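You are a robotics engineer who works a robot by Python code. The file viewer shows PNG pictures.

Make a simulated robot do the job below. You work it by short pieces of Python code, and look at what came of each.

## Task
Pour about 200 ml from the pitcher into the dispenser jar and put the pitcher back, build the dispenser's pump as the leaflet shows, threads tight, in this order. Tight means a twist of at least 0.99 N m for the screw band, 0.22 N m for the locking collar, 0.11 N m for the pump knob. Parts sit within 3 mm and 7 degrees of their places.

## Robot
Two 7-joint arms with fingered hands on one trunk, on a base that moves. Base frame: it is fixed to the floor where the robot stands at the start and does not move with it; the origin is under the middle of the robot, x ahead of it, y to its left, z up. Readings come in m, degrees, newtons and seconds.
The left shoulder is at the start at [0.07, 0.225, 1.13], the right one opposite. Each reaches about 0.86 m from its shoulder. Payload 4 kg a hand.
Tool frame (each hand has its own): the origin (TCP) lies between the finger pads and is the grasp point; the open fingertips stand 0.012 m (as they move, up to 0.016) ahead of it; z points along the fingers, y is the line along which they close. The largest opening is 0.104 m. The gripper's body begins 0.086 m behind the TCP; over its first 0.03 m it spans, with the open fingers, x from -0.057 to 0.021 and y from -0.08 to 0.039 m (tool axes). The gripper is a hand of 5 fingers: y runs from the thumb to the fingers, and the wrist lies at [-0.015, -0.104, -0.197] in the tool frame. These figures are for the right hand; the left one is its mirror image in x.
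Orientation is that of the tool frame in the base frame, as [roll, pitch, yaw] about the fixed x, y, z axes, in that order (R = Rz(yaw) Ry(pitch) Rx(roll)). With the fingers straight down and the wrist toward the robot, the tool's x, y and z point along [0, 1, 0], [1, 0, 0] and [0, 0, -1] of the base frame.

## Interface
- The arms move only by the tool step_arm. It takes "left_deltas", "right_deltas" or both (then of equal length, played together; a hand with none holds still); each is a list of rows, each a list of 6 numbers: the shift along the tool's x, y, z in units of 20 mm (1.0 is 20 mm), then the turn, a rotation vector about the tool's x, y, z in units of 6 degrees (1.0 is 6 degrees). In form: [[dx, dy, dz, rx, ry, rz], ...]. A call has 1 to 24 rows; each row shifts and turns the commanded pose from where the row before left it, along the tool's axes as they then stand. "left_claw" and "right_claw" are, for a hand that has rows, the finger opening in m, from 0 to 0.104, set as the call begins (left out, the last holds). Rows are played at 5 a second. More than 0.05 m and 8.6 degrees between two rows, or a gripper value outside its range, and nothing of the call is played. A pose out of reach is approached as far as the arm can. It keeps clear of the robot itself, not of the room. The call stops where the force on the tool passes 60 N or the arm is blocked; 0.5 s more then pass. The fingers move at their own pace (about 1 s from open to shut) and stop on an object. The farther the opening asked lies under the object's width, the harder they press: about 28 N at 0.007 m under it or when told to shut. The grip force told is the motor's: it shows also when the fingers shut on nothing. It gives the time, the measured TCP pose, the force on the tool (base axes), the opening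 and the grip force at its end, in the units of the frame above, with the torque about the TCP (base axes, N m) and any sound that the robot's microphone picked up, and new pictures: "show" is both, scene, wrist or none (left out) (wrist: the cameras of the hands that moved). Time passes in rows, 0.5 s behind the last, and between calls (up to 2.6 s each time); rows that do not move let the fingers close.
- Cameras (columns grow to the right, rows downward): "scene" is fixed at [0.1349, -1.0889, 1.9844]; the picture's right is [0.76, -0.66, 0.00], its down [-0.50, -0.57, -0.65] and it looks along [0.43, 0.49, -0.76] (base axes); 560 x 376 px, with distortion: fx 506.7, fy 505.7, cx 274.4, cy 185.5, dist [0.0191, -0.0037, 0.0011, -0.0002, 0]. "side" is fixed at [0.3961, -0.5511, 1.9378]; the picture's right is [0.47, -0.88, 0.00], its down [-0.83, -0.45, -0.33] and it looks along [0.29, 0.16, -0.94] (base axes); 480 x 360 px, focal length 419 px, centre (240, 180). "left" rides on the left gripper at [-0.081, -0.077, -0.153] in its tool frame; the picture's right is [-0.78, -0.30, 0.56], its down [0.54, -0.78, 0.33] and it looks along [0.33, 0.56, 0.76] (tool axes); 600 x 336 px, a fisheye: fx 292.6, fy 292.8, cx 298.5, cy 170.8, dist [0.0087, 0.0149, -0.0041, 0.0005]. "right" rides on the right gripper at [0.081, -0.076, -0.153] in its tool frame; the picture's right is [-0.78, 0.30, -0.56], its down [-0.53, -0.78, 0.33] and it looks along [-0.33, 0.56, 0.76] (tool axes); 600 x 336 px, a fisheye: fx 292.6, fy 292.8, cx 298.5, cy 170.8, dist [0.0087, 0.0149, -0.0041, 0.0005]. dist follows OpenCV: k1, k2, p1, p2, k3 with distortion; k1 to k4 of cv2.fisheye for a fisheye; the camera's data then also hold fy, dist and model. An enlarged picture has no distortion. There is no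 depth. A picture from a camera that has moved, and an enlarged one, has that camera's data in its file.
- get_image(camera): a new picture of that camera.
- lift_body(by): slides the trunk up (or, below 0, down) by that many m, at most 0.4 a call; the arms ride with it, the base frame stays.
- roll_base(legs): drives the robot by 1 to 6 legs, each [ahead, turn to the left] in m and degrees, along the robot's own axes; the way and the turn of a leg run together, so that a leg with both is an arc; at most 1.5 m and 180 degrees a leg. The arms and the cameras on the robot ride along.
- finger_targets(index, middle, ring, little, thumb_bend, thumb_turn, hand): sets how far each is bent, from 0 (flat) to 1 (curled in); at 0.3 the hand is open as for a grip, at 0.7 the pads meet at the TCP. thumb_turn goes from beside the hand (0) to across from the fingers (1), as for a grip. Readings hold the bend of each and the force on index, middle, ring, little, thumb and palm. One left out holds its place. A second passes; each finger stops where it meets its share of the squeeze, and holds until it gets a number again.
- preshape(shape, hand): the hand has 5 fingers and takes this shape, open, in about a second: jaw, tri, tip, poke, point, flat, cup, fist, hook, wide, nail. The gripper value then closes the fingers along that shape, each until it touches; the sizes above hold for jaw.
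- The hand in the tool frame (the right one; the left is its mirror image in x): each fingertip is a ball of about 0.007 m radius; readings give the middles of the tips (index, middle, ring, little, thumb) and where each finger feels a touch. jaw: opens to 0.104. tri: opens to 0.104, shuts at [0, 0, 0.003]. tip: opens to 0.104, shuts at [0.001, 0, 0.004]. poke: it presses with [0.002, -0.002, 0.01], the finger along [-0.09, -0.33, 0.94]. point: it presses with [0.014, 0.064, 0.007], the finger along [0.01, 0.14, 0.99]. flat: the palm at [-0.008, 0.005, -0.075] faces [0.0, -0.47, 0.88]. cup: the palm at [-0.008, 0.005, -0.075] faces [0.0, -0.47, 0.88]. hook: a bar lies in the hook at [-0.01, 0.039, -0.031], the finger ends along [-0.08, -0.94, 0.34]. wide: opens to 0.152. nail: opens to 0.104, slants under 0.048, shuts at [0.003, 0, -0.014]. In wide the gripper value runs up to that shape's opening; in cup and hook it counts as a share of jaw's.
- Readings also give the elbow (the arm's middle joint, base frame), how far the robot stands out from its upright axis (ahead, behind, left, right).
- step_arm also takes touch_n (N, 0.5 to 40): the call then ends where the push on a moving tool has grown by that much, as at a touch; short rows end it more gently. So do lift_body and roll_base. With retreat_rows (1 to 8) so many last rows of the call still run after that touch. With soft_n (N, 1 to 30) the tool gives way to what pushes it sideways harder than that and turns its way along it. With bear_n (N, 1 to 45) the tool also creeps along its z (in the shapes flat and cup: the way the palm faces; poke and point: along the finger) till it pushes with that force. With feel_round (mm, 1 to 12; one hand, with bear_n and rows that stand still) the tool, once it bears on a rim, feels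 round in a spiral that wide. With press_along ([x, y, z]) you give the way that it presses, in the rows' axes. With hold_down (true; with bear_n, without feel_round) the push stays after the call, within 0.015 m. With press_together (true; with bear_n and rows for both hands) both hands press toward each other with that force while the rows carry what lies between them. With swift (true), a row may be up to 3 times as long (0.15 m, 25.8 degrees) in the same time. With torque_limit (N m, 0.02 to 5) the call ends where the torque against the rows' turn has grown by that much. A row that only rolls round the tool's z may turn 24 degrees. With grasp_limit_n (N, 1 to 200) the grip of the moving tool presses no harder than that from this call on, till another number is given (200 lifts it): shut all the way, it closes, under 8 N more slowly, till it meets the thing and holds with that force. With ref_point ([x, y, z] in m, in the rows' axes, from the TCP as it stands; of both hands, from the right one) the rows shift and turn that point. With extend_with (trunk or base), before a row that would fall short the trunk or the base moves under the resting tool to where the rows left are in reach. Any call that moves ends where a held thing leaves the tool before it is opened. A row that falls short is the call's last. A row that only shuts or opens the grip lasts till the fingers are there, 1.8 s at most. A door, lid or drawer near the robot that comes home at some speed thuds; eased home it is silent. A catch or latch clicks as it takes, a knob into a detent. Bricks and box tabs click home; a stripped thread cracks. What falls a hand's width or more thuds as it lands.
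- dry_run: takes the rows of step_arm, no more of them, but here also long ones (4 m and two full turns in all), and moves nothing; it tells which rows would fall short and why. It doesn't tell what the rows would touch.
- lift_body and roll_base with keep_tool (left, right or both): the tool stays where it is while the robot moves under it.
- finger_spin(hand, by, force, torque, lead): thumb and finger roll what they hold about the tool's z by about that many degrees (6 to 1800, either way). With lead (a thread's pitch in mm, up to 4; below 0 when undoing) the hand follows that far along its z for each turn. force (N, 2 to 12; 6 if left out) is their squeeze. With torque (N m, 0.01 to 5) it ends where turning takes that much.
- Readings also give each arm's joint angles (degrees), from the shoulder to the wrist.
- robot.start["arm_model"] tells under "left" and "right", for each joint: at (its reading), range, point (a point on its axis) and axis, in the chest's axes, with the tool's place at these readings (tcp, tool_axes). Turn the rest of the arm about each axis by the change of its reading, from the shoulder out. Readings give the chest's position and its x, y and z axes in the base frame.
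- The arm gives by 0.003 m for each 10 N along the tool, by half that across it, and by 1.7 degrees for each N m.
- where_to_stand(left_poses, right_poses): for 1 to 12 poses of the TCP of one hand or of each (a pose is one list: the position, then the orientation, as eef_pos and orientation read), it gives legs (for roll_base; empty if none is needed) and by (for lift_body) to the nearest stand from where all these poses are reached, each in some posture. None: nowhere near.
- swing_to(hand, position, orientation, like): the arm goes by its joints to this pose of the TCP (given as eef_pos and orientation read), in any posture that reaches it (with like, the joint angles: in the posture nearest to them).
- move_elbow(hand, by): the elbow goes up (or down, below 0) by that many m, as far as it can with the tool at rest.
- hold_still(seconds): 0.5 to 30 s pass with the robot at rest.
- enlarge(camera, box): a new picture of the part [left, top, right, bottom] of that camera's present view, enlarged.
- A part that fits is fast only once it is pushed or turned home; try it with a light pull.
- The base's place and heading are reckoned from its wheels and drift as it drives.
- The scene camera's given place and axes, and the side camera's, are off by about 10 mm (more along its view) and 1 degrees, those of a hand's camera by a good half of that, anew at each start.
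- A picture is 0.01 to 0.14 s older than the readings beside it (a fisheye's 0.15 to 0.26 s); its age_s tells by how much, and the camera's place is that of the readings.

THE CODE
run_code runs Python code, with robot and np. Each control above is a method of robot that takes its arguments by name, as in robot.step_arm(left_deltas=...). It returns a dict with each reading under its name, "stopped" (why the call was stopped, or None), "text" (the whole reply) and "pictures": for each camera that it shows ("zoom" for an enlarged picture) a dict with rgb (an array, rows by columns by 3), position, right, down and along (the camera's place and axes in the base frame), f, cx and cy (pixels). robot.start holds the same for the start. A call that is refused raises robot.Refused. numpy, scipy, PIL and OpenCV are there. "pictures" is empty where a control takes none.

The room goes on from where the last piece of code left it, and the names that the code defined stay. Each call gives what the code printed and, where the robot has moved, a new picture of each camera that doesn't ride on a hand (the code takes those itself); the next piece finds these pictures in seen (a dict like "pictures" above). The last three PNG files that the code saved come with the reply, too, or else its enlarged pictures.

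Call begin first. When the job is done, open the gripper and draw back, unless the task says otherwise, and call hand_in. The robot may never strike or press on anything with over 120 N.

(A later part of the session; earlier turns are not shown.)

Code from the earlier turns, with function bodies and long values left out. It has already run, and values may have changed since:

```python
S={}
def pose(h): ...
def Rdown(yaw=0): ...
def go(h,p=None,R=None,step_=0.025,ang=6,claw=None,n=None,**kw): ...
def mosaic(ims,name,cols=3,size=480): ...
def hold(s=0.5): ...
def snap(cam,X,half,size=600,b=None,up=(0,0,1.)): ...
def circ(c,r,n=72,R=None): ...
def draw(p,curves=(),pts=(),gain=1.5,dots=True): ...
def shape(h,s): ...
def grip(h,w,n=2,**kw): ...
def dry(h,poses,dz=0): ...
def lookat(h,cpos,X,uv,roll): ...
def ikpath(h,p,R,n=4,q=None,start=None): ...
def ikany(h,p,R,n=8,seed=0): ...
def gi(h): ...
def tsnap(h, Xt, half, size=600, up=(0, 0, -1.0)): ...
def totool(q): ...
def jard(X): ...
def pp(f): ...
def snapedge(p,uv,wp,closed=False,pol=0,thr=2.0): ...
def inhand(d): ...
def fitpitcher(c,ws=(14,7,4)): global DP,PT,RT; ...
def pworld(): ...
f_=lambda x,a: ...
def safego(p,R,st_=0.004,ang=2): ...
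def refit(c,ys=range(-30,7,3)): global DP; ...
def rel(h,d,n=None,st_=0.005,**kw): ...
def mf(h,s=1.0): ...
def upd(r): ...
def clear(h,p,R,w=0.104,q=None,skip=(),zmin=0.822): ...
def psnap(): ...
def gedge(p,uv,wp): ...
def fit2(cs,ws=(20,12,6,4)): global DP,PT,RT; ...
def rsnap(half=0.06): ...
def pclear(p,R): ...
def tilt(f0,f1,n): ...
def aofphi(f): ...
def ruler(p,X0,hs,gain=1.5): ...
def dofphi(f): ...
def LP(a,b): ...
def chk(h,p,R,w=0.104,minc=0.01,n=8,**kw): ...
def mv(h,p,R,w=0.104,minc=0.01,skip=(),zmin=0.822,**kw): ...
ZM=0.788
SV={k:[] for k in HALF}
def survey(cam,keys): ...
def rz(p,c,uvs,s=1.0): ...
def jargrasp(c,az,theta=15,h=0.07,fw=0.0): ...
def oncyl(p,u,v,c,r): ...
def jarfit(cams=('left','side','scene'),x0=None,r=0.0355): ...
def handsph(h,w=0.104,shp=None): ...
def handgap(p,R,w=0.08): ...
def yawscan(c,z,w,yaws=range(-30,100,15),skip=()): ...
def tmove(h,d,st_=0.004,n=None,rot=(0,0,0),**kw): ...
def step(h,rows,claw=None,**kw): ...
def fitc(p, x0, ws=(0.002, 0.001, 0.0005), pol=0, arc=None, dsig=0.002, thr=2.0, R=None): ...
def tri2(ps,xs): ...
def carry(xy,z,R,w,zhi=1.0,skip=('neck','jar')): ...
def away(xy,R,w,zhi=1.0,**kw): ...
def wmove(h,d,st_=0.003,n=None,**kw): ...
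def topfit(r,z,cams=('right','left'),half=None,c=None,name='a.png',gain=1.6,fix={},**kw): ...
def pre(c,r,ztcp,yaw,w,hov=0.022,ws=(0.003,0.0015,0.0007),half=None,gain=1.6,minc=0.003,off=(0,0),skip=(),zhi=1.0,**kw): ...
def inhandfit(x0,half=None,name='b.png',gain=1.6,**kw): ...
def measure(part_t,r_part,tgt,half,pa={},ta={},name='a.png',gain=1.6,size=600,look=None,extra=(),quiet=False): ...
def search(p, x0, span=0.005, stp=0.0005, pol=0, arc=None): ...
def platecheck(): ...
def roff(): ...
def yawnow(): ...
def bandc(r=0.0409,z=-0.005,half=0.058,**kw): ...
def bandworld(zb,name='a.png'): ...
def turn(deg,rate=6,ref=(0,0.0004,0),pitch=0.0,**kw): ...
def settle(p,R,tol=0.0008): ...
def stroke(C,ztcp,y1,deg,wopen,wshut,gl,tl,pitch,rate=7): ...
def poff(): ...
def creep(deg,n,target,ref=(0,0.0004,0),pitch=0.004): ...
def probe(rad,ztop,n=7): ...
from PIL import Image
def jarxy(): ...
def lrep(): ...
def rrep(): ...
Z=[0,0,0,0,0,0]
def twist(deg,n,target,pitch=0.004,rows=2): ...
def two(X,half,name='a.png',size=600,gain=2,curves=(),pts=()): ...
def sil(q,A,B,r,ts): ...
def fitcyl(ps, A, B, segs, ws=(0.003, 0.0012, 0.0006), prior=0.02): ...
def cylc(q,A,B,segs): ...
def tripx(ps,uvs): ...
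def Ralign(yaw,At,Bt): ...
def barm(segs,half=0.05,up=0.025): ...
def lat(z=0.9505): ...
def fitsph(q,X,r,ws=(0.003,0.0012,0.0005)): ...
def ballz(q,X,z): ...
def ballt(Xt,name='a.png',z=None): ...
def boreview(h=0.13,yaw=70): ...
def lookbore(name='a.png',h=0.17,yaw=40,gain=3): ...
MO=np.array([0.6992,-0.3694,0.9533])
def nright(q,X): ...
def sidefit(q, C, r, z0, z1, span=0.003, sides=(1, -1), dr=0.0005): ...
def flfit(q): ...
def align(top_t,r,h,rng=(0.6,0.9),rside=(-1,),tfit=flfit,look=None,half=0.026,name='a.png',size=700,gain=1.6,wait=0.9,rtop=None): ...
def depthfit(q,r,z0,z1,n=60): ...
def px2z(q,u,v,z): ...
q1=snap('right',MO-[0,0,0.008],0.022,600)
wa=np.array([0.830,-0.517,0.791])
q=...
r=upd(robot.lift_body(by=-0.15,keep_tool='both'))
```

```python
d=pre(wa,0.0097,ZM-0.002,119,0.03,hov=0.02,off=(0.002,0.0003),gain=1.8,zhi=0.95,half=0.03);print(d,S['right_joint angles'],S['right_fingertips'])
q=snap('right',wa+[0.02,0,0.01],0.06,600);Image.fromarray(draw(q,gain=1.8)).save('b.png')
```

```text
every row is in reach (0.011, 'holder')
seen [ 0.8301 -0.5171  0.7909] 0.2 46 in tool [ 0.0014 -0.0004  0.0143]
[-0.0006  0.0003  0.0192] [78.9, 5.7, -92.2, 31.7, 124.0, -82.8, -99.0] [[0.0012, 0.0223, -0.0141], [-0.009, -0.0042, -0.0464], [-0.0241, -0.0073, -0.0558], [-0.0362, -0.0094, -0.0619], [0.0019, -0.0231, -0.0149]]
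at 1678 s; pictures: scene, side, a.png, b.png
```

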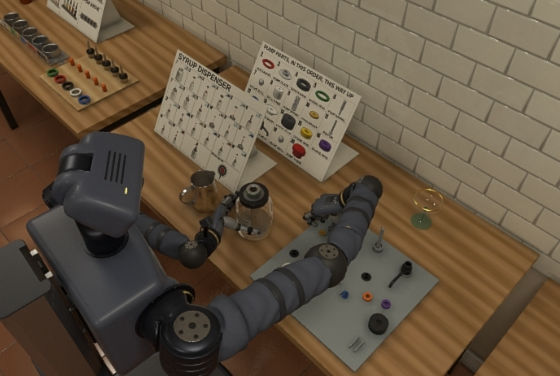

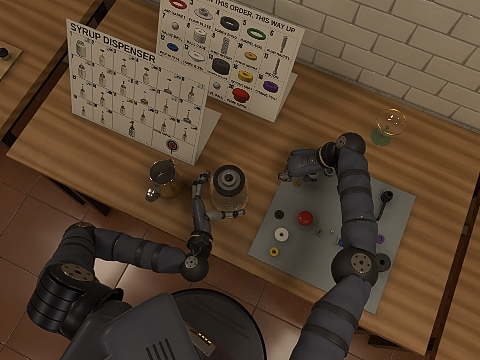

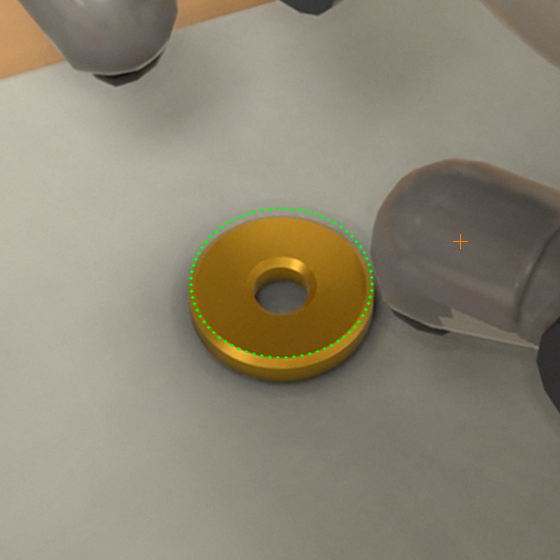

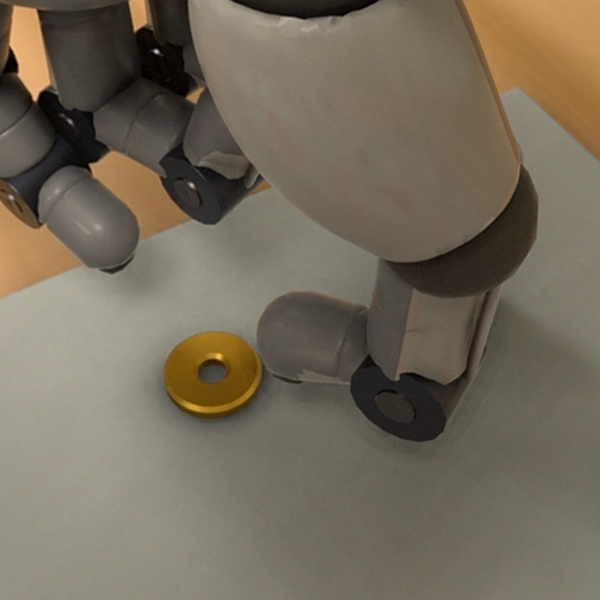

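```python
r=tmove('right',d+[0.0005,-0.0004,0],0.004,touch_n=2)
x=inhandfit([0.002,-0.0007,-0.0048,0.0097],name=None,dsig=0.0003,ws=(0.002,0.001,0.0005),arc=(75,180));print(S['right_eef_pos'],S['right_mean force'])
if np.linalg.norm(x[:2]-[0.002,-0.0007])>0.0008: tmove('right',np.r_[x[:2]-[0.002,-0.0007],0],n=1)
step('right',[Z]*6,bear_n=3);print(S['right_eef_pos'],S['right_wrist_force'],S['right_finger forces'],S.get('right_touch'))
step('right',[Z]*6,0.0,bear_n=3,grasp_limit_n=5);rrep();print(S.get('right_touch'),S['right_fingertips'])
x=inhandfit([0.002,-0.0007,-0.009,0.0097],name='b.png',gain=1.8,dsig=0.0005,arc=(75,180))
tmove('right',[0,0,-0.012],0.006);x=inhandfit(x,name='a.png',gain=1.8,dsig=0.0005,arc=(75,180));rrep();print(S.get('right_touch'))
```

```text
in hand [ 0.0021 -0.0017 -0.0042  0.0097] 0.06 54
[0.8318, -0.5153, 0.7867] [0.0, -0.05, 0.12]
[0.8326, -0.515, 0.7803] [-1.3, -0.5, 2.1] [2.2, 0.0, 0.0, 0.0, 1.0, 0.1] [[0.0065, 0.0181, -0.0069], None, None, None, [0.0019, -0.0227, -0.0071]]
yaw 119.0 z 0.7819 w 0.0143 gf 5.1 ff [5.8, 0.0, 0.0, 0.0, 6.2, 0.0] F [0.0, -0.7, 3.9] M [0.01, 0.02, -0.03] | LM [-0.01, -0.02, -0.01] Lff [0.0, 0.1, 0.0, 0.1, 0.0, 0.1]
[[0.0032, 0.0087, -0.0086], None, None, None, [0.0015, -0.0109, -0.0082]] [[0.0023, 0.0142, -0.0132], [-0.0092, -0.0032, -0.0533], [-0.0257, -0.007, -0.0613], [-0.0357, -0.0077, -0.0665], [0.0031, -0.0155, -0.0159]]
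in hand [ 0.002  -0.0009 -0.0089  0.0097] 0.06 46
in hand [ 0.002  -0.0015 -0.0086  0.0097] 0.04 43
yaw 119.1 z 0.7915 w 0.0137 gf 5.1 ff [4.3, 0.0, 0.1, 0.0, 4.2, 0.0] F [0.3, 0.2, -1.8] M [-0.02, -0.01, 0.05] | LM [0.02, 0.01, -0.02] Lff [0.0, 0.1, 0.0, 0.1, 0.1, 0.1]
[[0.0026, 0.0084, -0.0073], None, None, None, [0.0007, -0.0113, -0.0076]]
at 1687 s; pictures: scene, side, b.png, a.png
```

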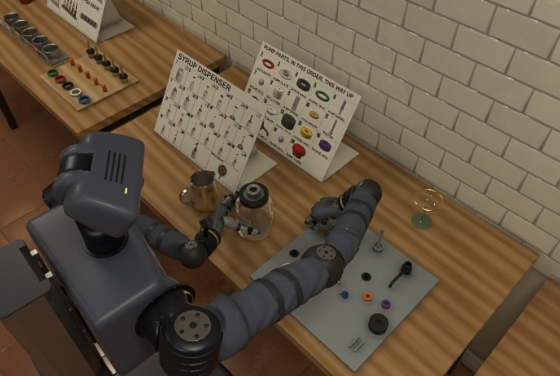

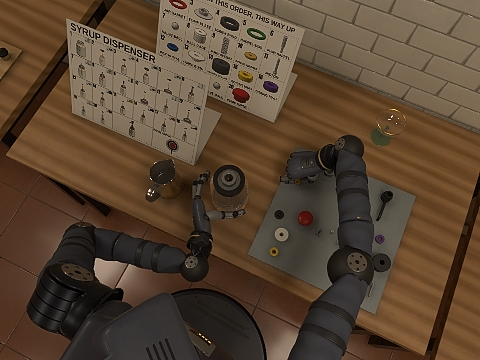

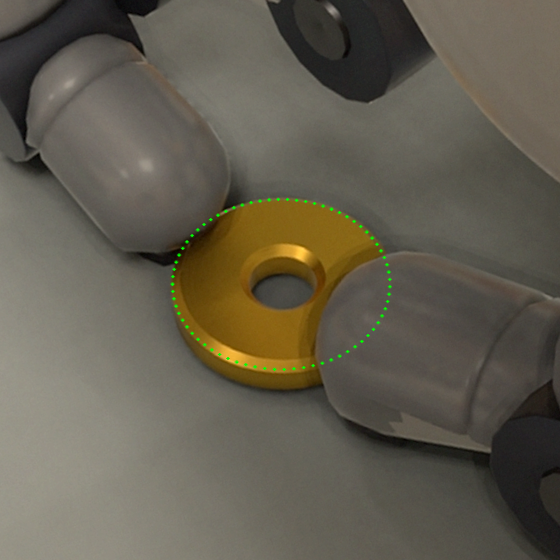

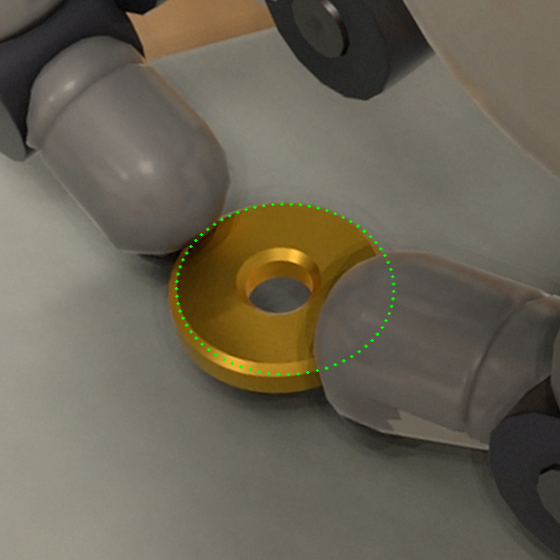

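```python
pt=np.array([0.0022,-0.001,-0.0086]);R=Rdown(100)
print(dry('right',[(np.r_[S['right_eef_pos'][:2],0.98],pose('right')[1]),(np.r_[MO[:2],0.98],R),(np.r_[MO[:2],0.945],R)])[:100].split('\n')[0])
carry(MO[:2]-(R@np.r_[pt[:2],0])[:2],0.953,R,0.02,zhi=0.98)
d=align(pt,0.0097,0.0035,rng=(0.3,0.7),rtop=0.0097,half=0.024);rrep();print(S['right_joint angles'])
```

```text
every row is in reach
   right-only offset mm [0.1 1. ] dz 7.1
right side off -0.53 (0.07, 50) (0.02, 40) [ 0.7001 -0.3696  0.9529]
left side off -0.27 0.0097 0.0189 [ 0.6993 -0.3698  0.9533]
offset mm [-0.5  0.2] tcp [ 0.7025 -0.3669  0.9517]
yaw 99.9 z 0.9518 w 0.0132 gf 2.7 ff [3.0, 0.0, 0.0, 0.0, 3.0, 0.1] F [-0.9, 0.2, 0.6] M [-0.01, 0.0, 0.01] | LM [-0.03, 0.02, 0.0] Lff [0.1, 0.0, 0.0, 0.1, 0.0, 0.0]
[95.3, 12.3, -93.9, 83.8, 116.2, -56.2, -35.6]
at 1695 s; pictures: scene, side, a.png
```

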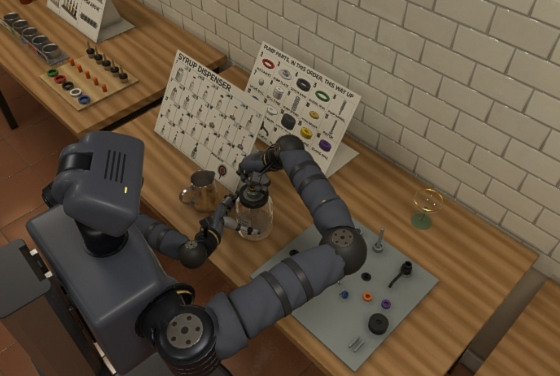

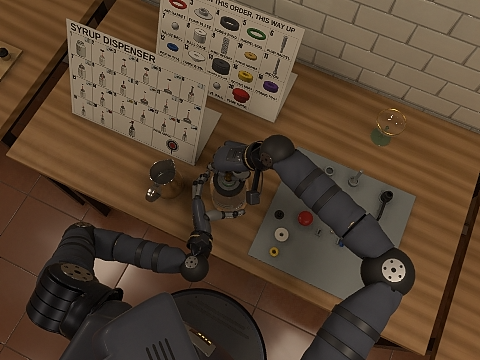

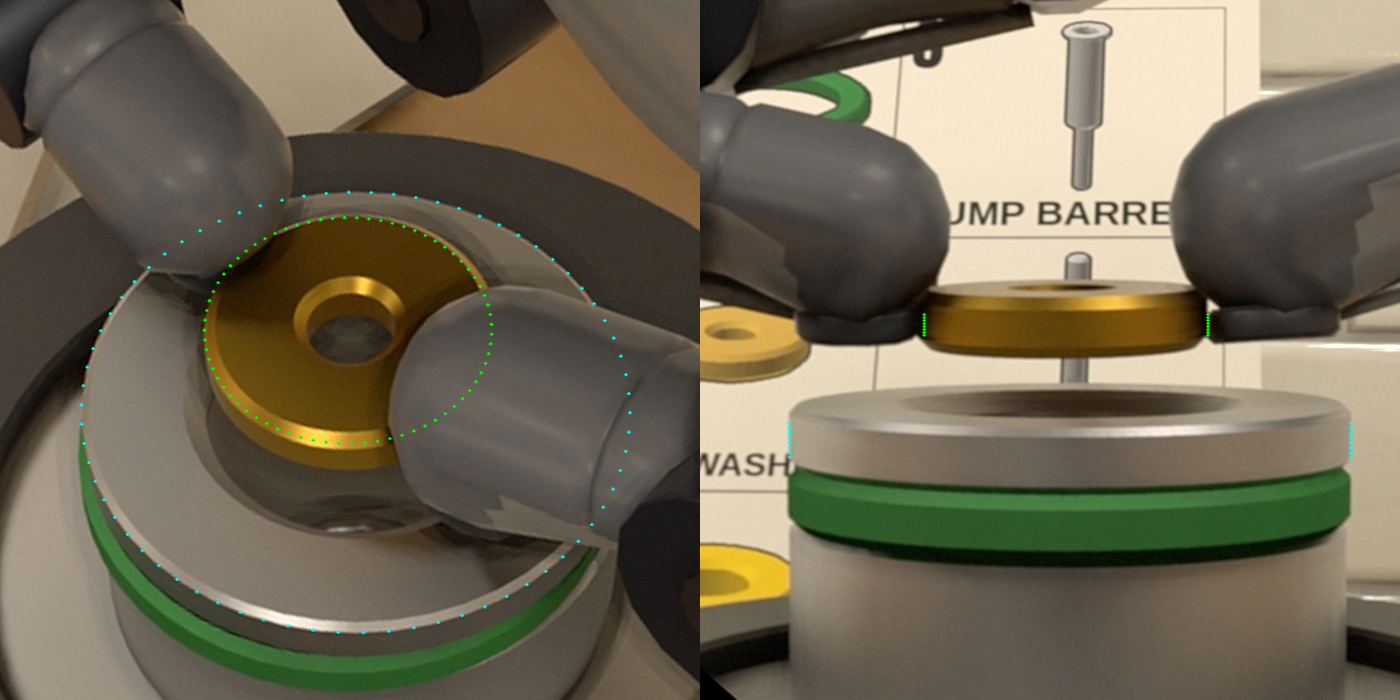

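```python
r=wmove('right',[0.0004,-0.0002,-0.0033],0.0007,touch_n=1.5)
d=align(pt,0.0097,0.0035,rng=(0.3,0.7),rtop=0.0097,half=0.024);rrep()
```

```text
right-only offset mm [0.8 0.9] dz 4.0
right side off 0.15 (0.08, 49) (0.02, 45) [ 0.6988 -0.3697  0.9532]
left side off 0.02 0.00945 0.0189 [ 0.6993 -0.3698  0.9533]
offset mm [0.18 0.  ] tcp [ 0.702  -0.3672  0.9489]
yaw 99.9 z 0.9494 w 0.0135 gf 2.7 ff [3.4, 0.1, 0.0, 0.1, 3.3, 0.1] F [-0.2, -0.6, -1.1] M [0.05, -0.01, -0.03] | LM [-0.03, -0.01, 0.02] Lff [0.1, 0.1, 0.0, 0.1, 0.1, 0.0]
at 1697 s; pictures: scene, side, a.png
```

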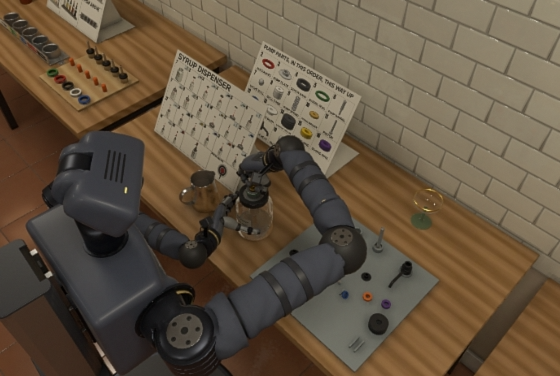

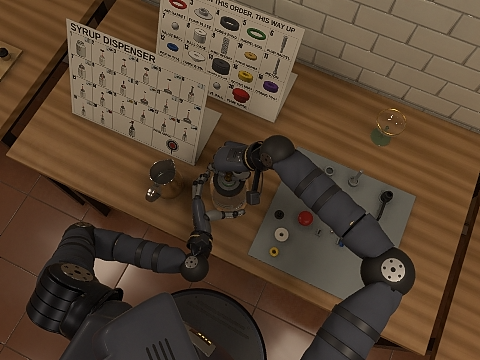

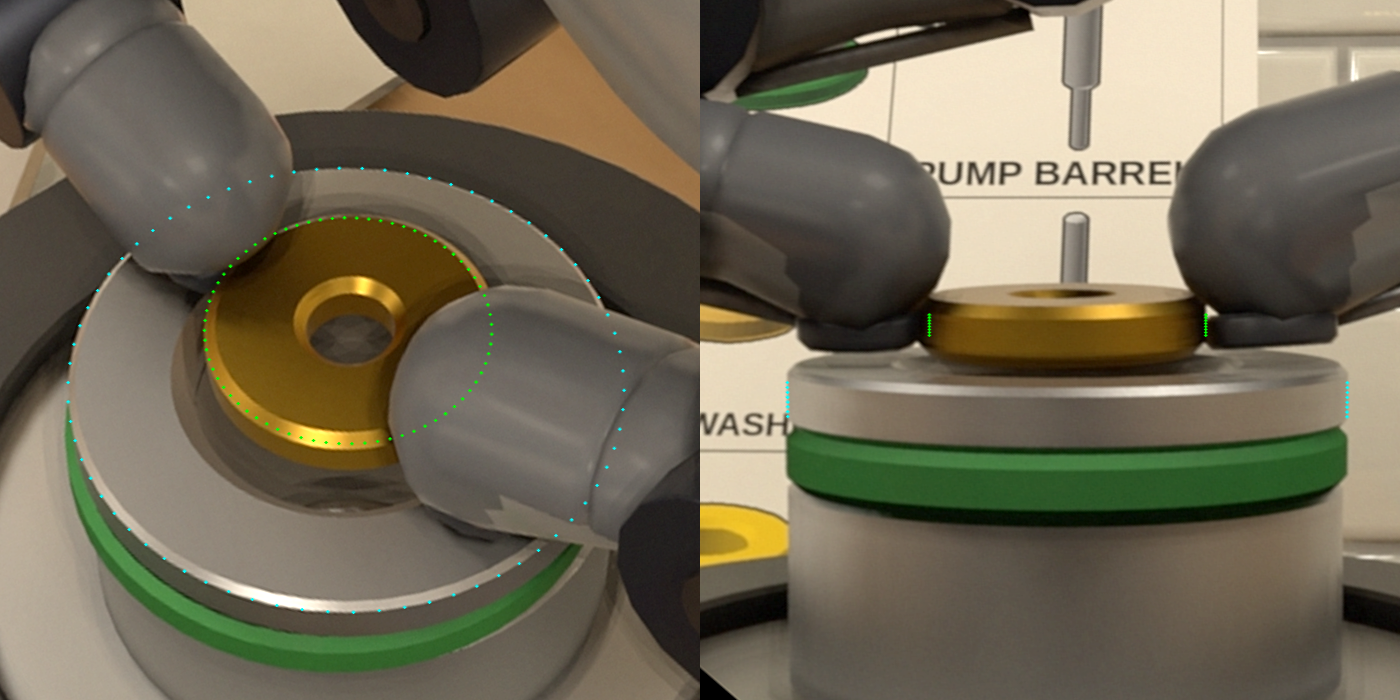

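```python
r=grip('right',0.032,3);print([l for l in r['text'].split('\n') if 'hear' in l.lower()]);hold(0.5);q1=snap('right',MO-[0,0,0.005],0.022,600)
wmove('right',[0,0,0.04],0.008);q=lookbore(name='b.png',gain=2.2,h=0.16);mosaic([draw(q1,gain=2),draw(q,gain=2.2)],'a.png',2,600)
```

```text
[]
[-0.0021  0.0005]
at 1705 s; pictures: scene, side, b.png, a.png
```

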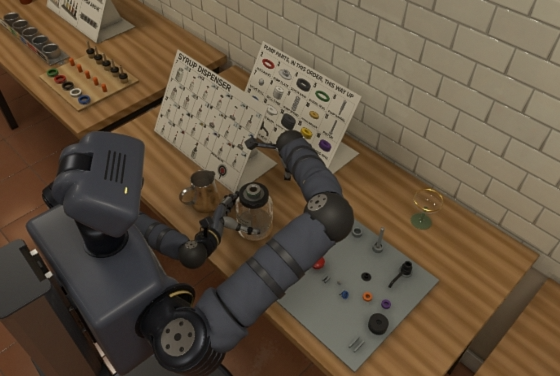

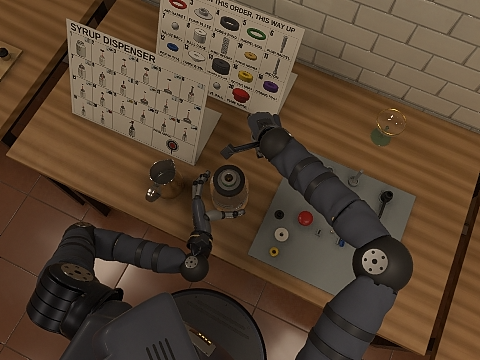

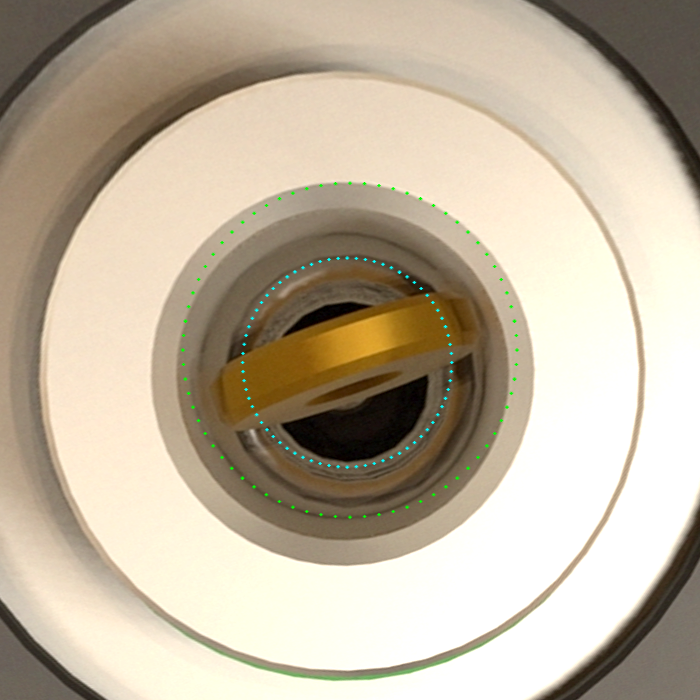

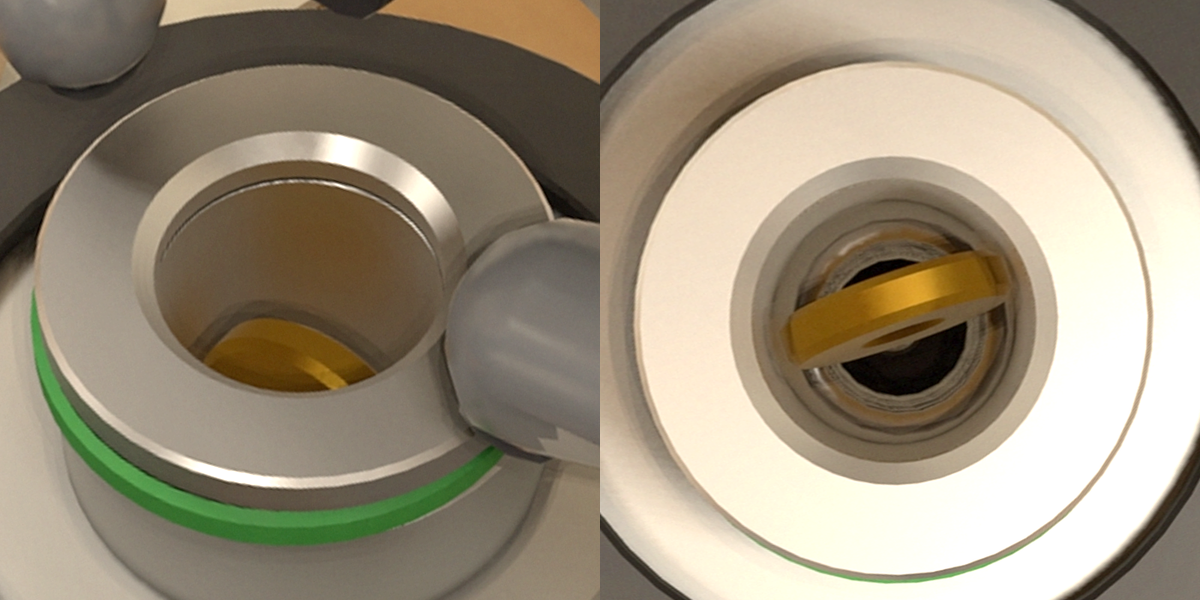

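```python
SV['washer_edge']=q
p,R=pose('right');go('right',[p[0],p[1],1.0],R,0.015);shape('right','point');print(S['right_fingertips'],S['right_bend'])
tip=np.array(S['right_fingertips'][0]);Rp=Ralign(100,np.zeros(3),np.array([0.01,0.14,0.99]))
tp=MO+[0,0,0.022]-Rp@tip;print(tp,dry('right',[(tp+[0,0,0.03],Rp),(tp-[0,0,0.03],Rp)])[:60].split('\n')[0],handgap(tp-[0,0,0.03],Rp,0.104))
go('right',tp+[0,0,0.03],Rp,0.015,5);go('right',tp,Rp,0.006,touch_n=2);hold(0.9);p,R=pose('right');T=p+R@tip
two(MO+[0,0,0.02],0.04,size=700,pts=[T,MO],curves=[np.array([T+[0,0,z] for z in np.arange(-0.007,0.04,0.002)]),circ(MO,0.0103)]);print(T,S['right_fingertips'])
```

```text
[[0.0145, 0.064, -0.0008], [-0.0089, -0.0082, -0.0519], [-0.025, -0.0104, -0.0574], [-0.0371, -0.0108, -0.0598], [0.0179, 0.0333, -0.0264]] [0.28, 0.96, 0.97, 0.95, 0.99, 0.59]
[ 0.7245 -0.4294  0.9836] every row is in reach 0.09
[ 0.6974 -0.3684  0.9742] [[0.0141, 0.0621, 0.0007], [-0.0089, -0.0075, -0.0574], [-0.0249, -0.0103, -0.0618], [-0.0366, -0.01, -0.0665], [0.0181, 0.0308, -0.0267]]
at 1713 s; pictures: scene, side, a.png
```

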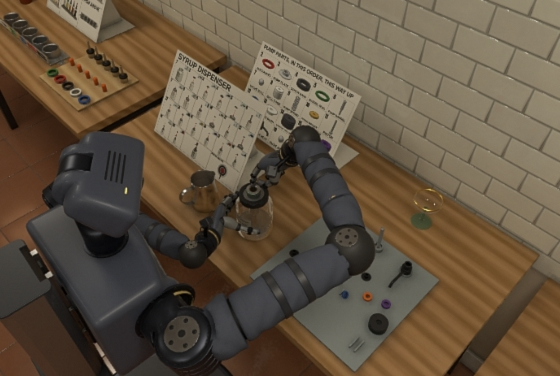

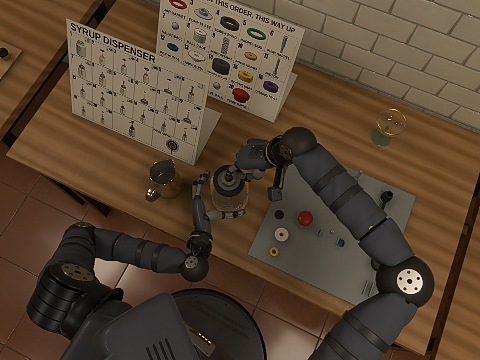

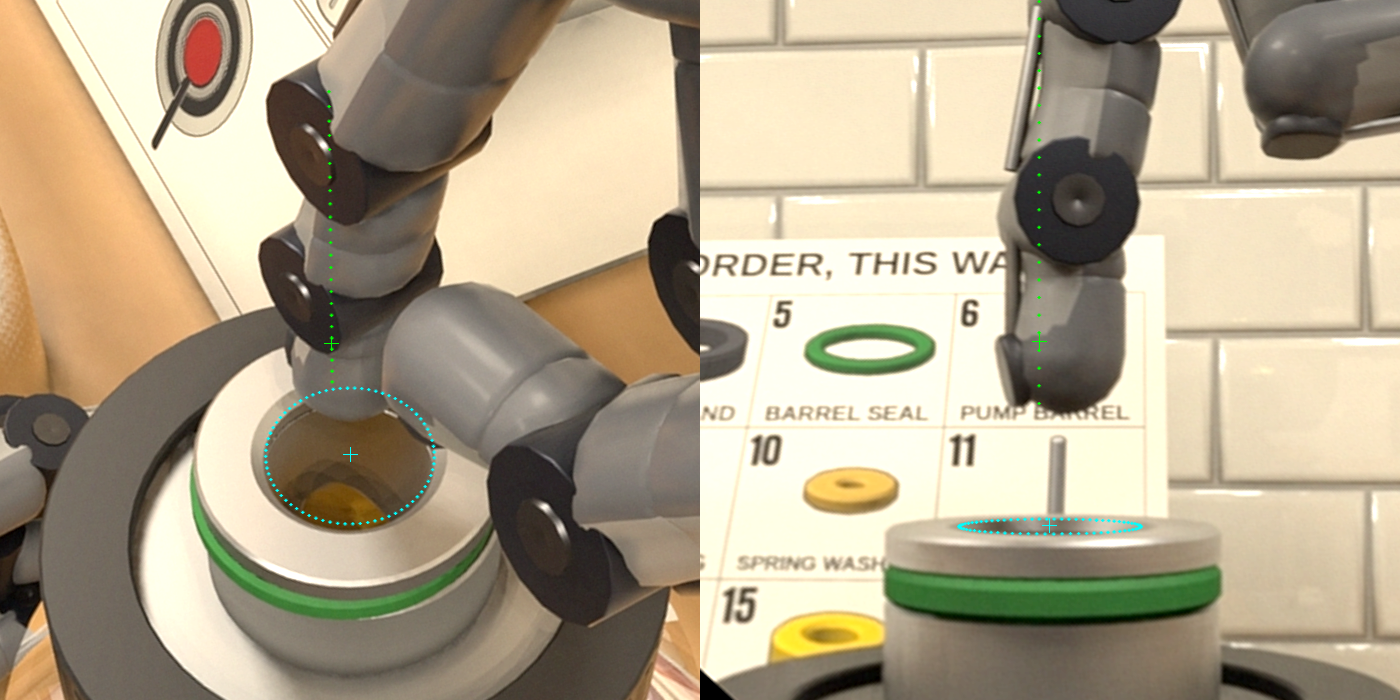

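```python
nw=np.array([0.946,0.324,0]);wmove('right',[-0.001,0.0002,-0.011],0.003,touch_n=1.5);hold(0.8);two(MO+[0,0,0.005],0.03,'b.png',curves=[circ(MO,0.0103)])
r=wmove('right',[0,0,-0.013],0.0008,touch_n=1.0);hold(0.6);p,R=pose('right');print(p+R@np.array(S['right_fingertips'][0])-MO,S['right_mean force'],S['right_finger forces'],S.get('right_touch'),S['right_fingertips'][0])
two(MO+[0,0,0.003],0.03,'a.png');
```

```text
[-0.0013 -0.0015 -0.0053] [-0.15, 0.05, -0.06] [0.0, 0.0, 0.0, 0.0, 0.0, 0.1] None [0.0141, 0.0621, 0.0007]
at 1720 s; pictures: scene, side, b.png, a.png
```

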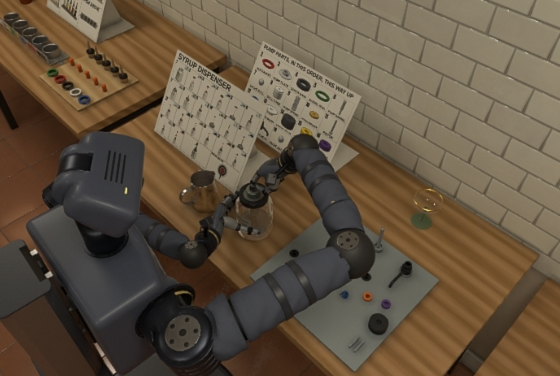

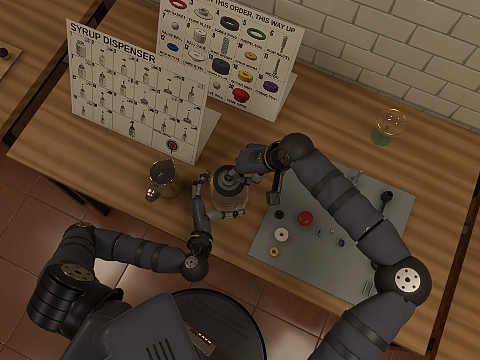

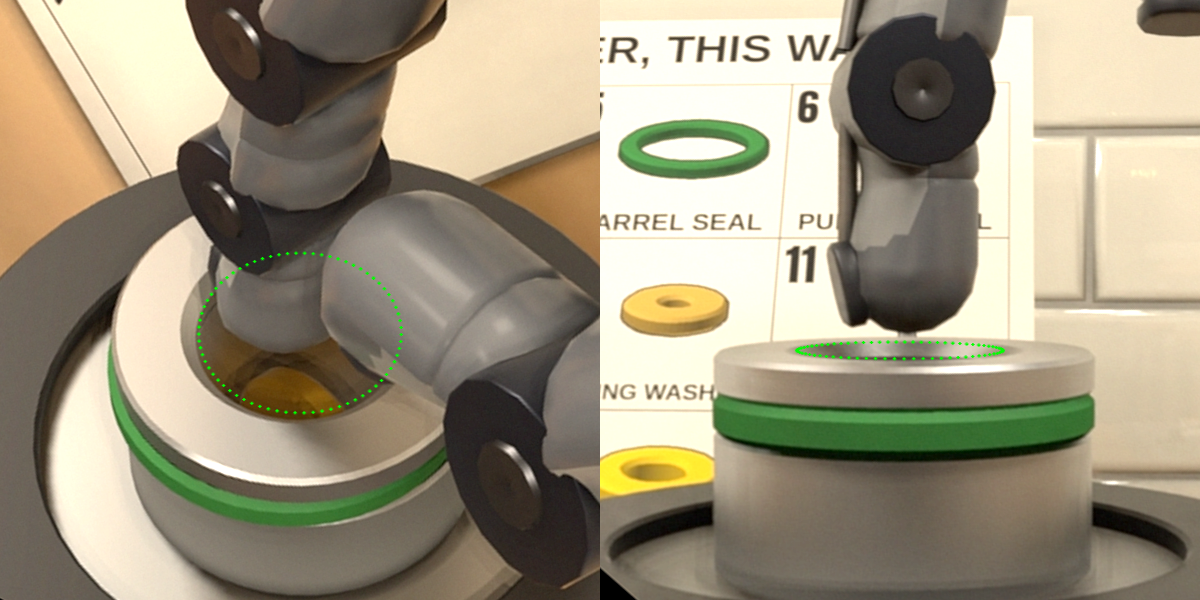

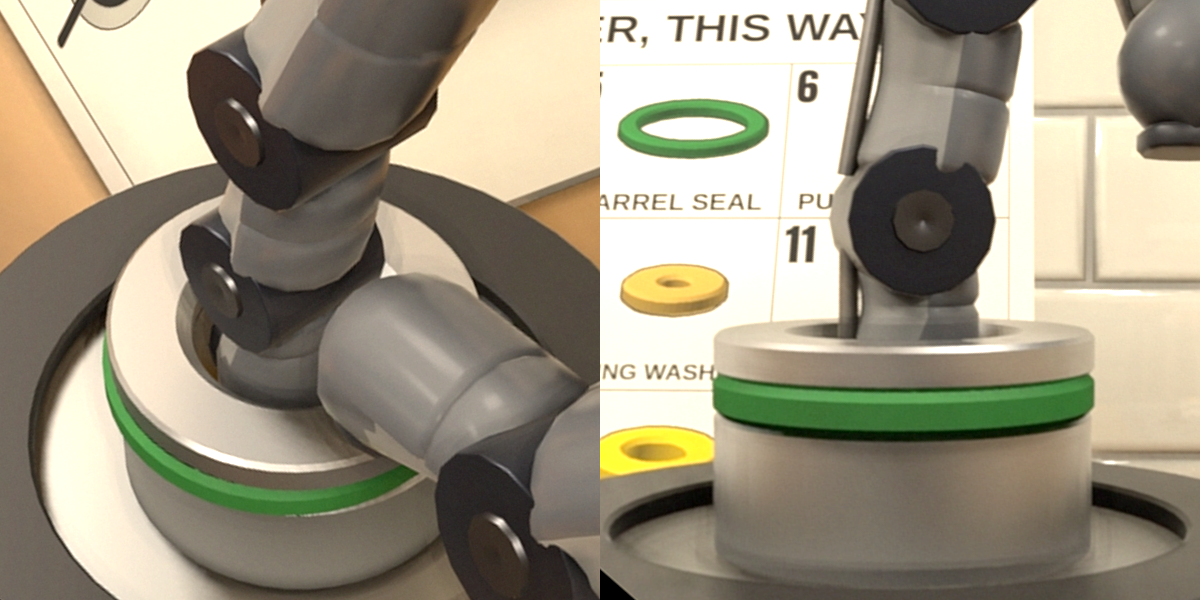

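```python
def trep():
    p,R=pose('right');print((p+R@np.array(S['right_fingertips'][0])-MO).round(4),S['right_wrist_force'],S['right_finger forces'],S.get('right_touch'))
for dd in ([-0.0005,0.0003,-0.0015],nw*0.002+[0,0,-0.001],nw*0.0015+[0,0,-0.001],[0,0,-0.0015]):
    r=wmove('right',dd,0.0007,touch_n=1.5);trep()
    if r['stopped']: break
wmove('right',[0,0,0.025],0.003,touch_n=2);hold(0.8);two(MO-[0,0,0.003],0.026,'b.png')
wmove('right',[0,0,0.025],0.008);shape('right','tip');grip('right',0.03,2);q=lookbore(name='a.png',gain=2.2,h=0.16)
```

```text
[-0.0024 -0.0014 -0.0063] [0.3, -0.3, 0.4] [0.2, 0.0, 0.0, 0.1, 0.0, 0.0] None
[ 0.     -0.0001 -0.0065] [-0.3, 0.5, 0.8] [0.0, 0.1, 0.0, 0.0, 0.0, 0.0] None
[ 0.0009 -0.0006 -0.0088] [0.6, 0.1, 0.4] [0.0, 0.0, 0.0, 0.0, 0.0, 0.1] None
[ 0.0007  0.0001 -0.0094] [-0.6, 0.2, 0.5] [0.0, 0.0, 0.1, 0.0, 0.0, 0.0] None
[-0.0005 -0.0023]
at 1735 s; pictures: scene, side, b.png, a.png
```

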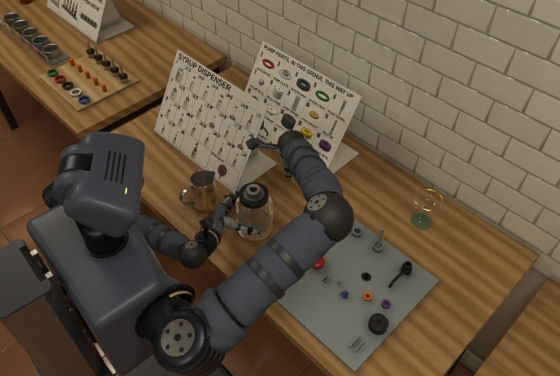

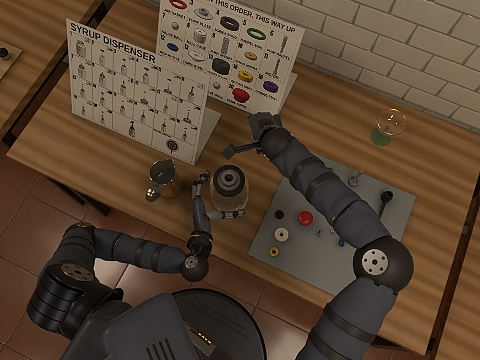

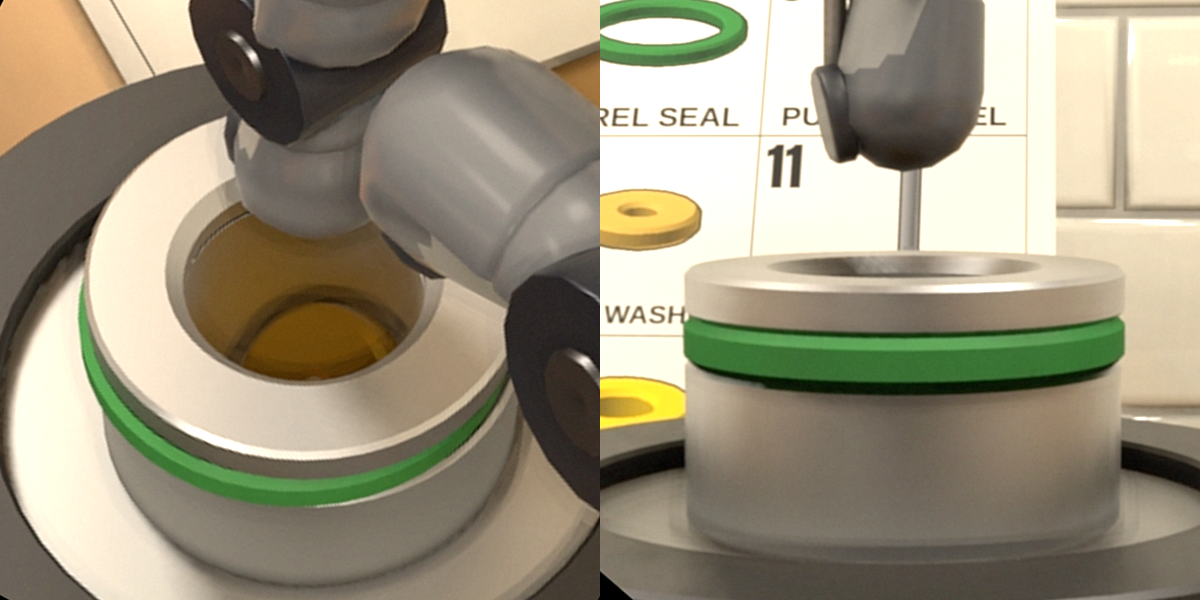

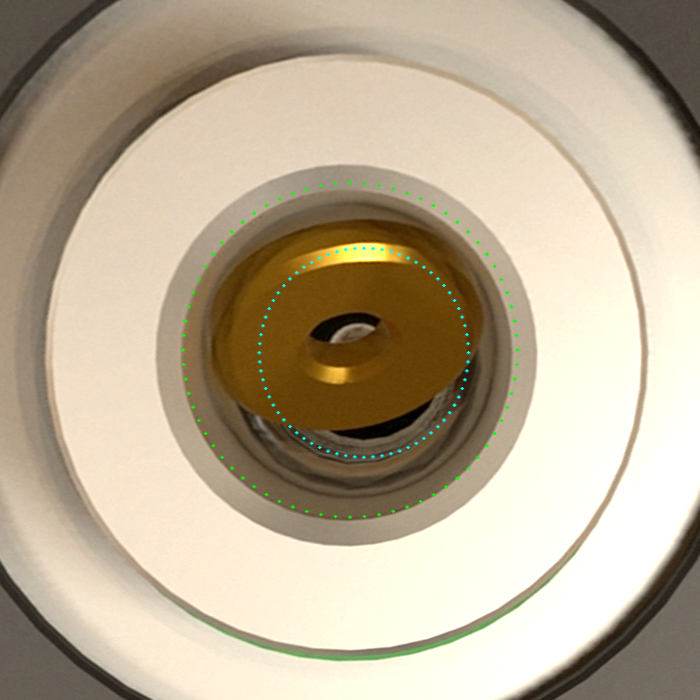

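```python
p,R=pose('right');go('right',[p[0],p[1],1.0],R,0.015);shape('right','point');tip=np.array([0.0141,0.0621,0.0007])
tp=MO+[0.0005,0,0.013]-Rp@tip;go('right',tp+[0,0,0.035],Rp,0.015,5);go('right',tp,Rp,0.006,touch_n=2);hold(0.9);trep()
p,R=pose('right');e=MO+[0.0010,-0.0003,0]-(p+R@tip);wmove('right',[e[0],e[1],-0.004],0.002);hold(0.8);trep();two(MO+[0,0,0.005],0.03,'b.png',curves=[circ(MO,0.0103)])
p,R=pose('right');r=wmove('right',[0,0,MO[2]-0.009-(p+R@tip)[2]],0.0015,touch_n=1.5);trep()
for dd in (nw*0.001+[0,0,-0.0015],[0,0,-0.0015],[0,0,-0.0015],[0,0,-0.001]):
    if r['stopped']: break
    r=wmove('right',dd,0.0007,touch_n=1.5);trep()
hold(0.6);two(MO+[0,0,0.003],0.03,'c.png')
wmove('right',[0,0,0.03],0.003,touch_n=2);hold(0.8);two(MO-[0,0,0.003],0.026,'a.png');
```

```text
[-0.0012  0.0019  0.0132] [-0.1, -0.6, 0.1] [0.0, 0.0, 0.1, 0.0, 0.0, 0.0] None
[0.0007 0.0018 0.0099] [0.0, -0.1, 0.1] [0.1, 0.1, 0.0, 0.0, 0.0, 0.1] None
[-0.0002  0.0005 -0.0072] [-0.7, 0.6, 0.1] [0.0, 0.0, 0.1, 0.0, 0.0, 0.0] None
[ 0.0011  0.0011 -0.0095] [0.9, 0.0, 0.1] [0.0, 0.0, 0.0, 0.1, 0.0, 0.1] None
[ 0.0011  0.0022 -0.0111] [0.2, -0.7, -0.1] [0.0, 0.1, 0.1, 0.0, 0.1, 0.1] None
STOP: stopped in row 3 (right hand): the force on the tool changed by as much as was asked
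[ 0.0017  0.0013 -0.0128] [0.2, -1.1, -0.1] [0.3, 0.0, 0.0, 0.1, 0.0, 0.1] [[0.0105, 0.0691, 0.0054], None, None, None, None]
at 1756 s; pictures: scene, side, b.png, c.png, a.png
```

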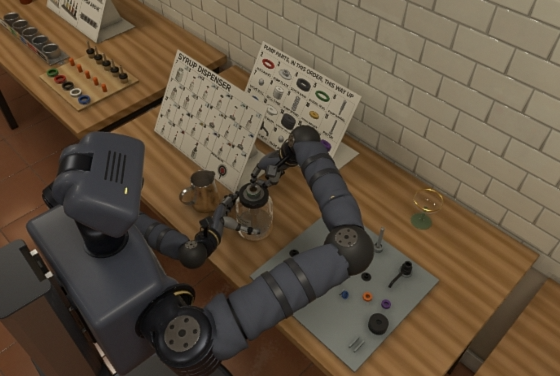

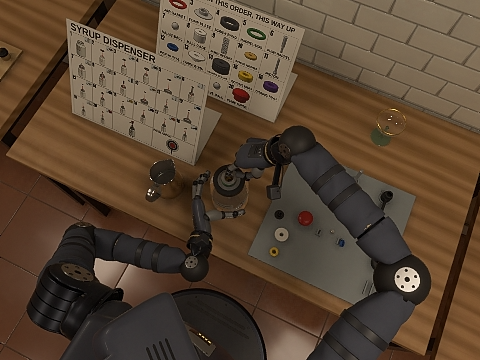

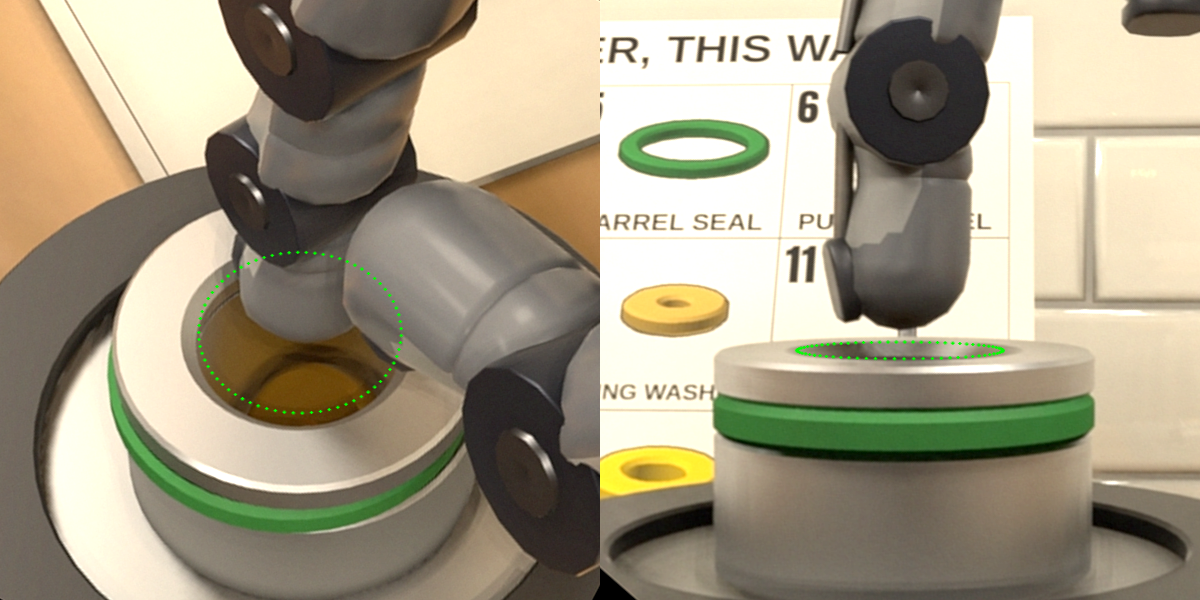

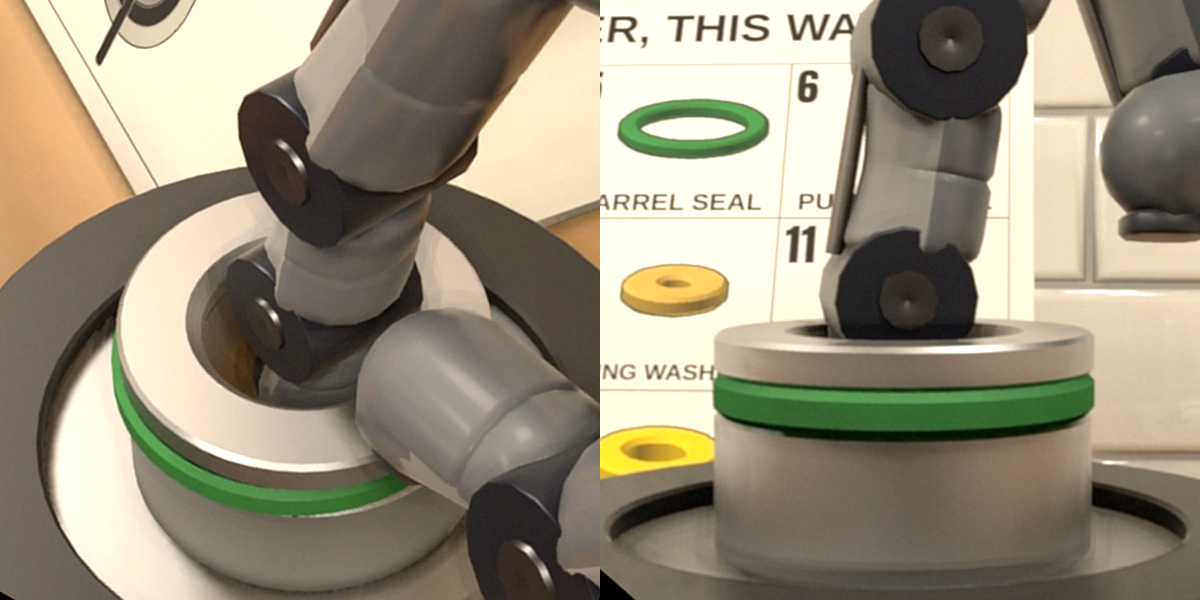

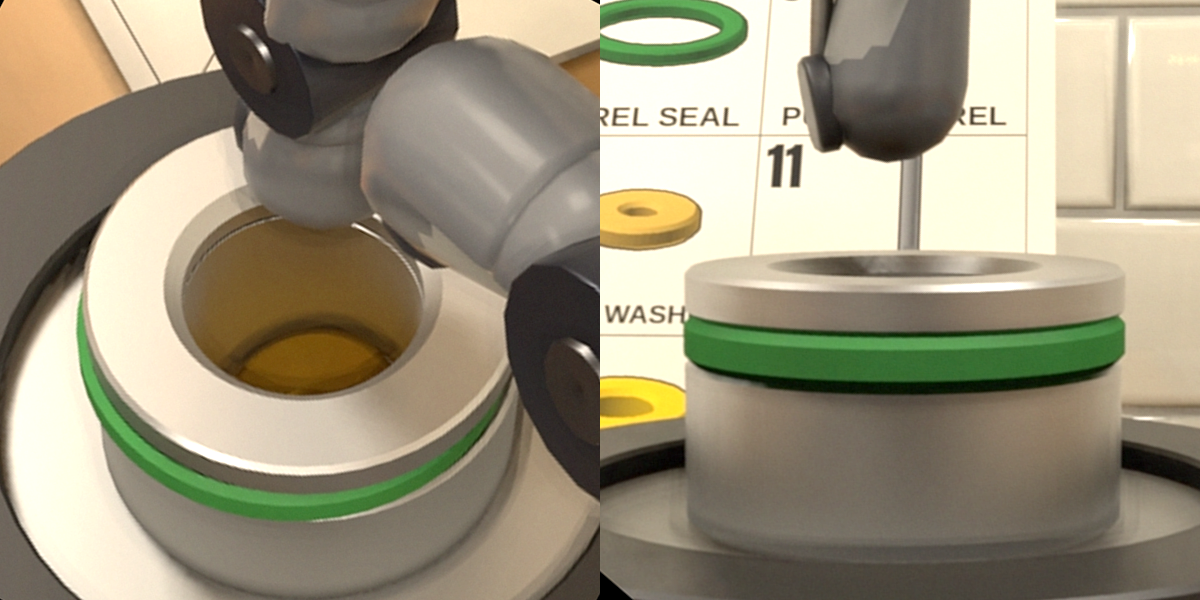

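```python
wmove('right',[0,0,0.025],0.008);shape('right','tip');grip('right',0.03,2);q=lookbore(name='a.png',gain=2.2,h=0.16)
```

```text
[-0.001   0.0023]
at 1765 s; pictures: scene, side, a.png
```

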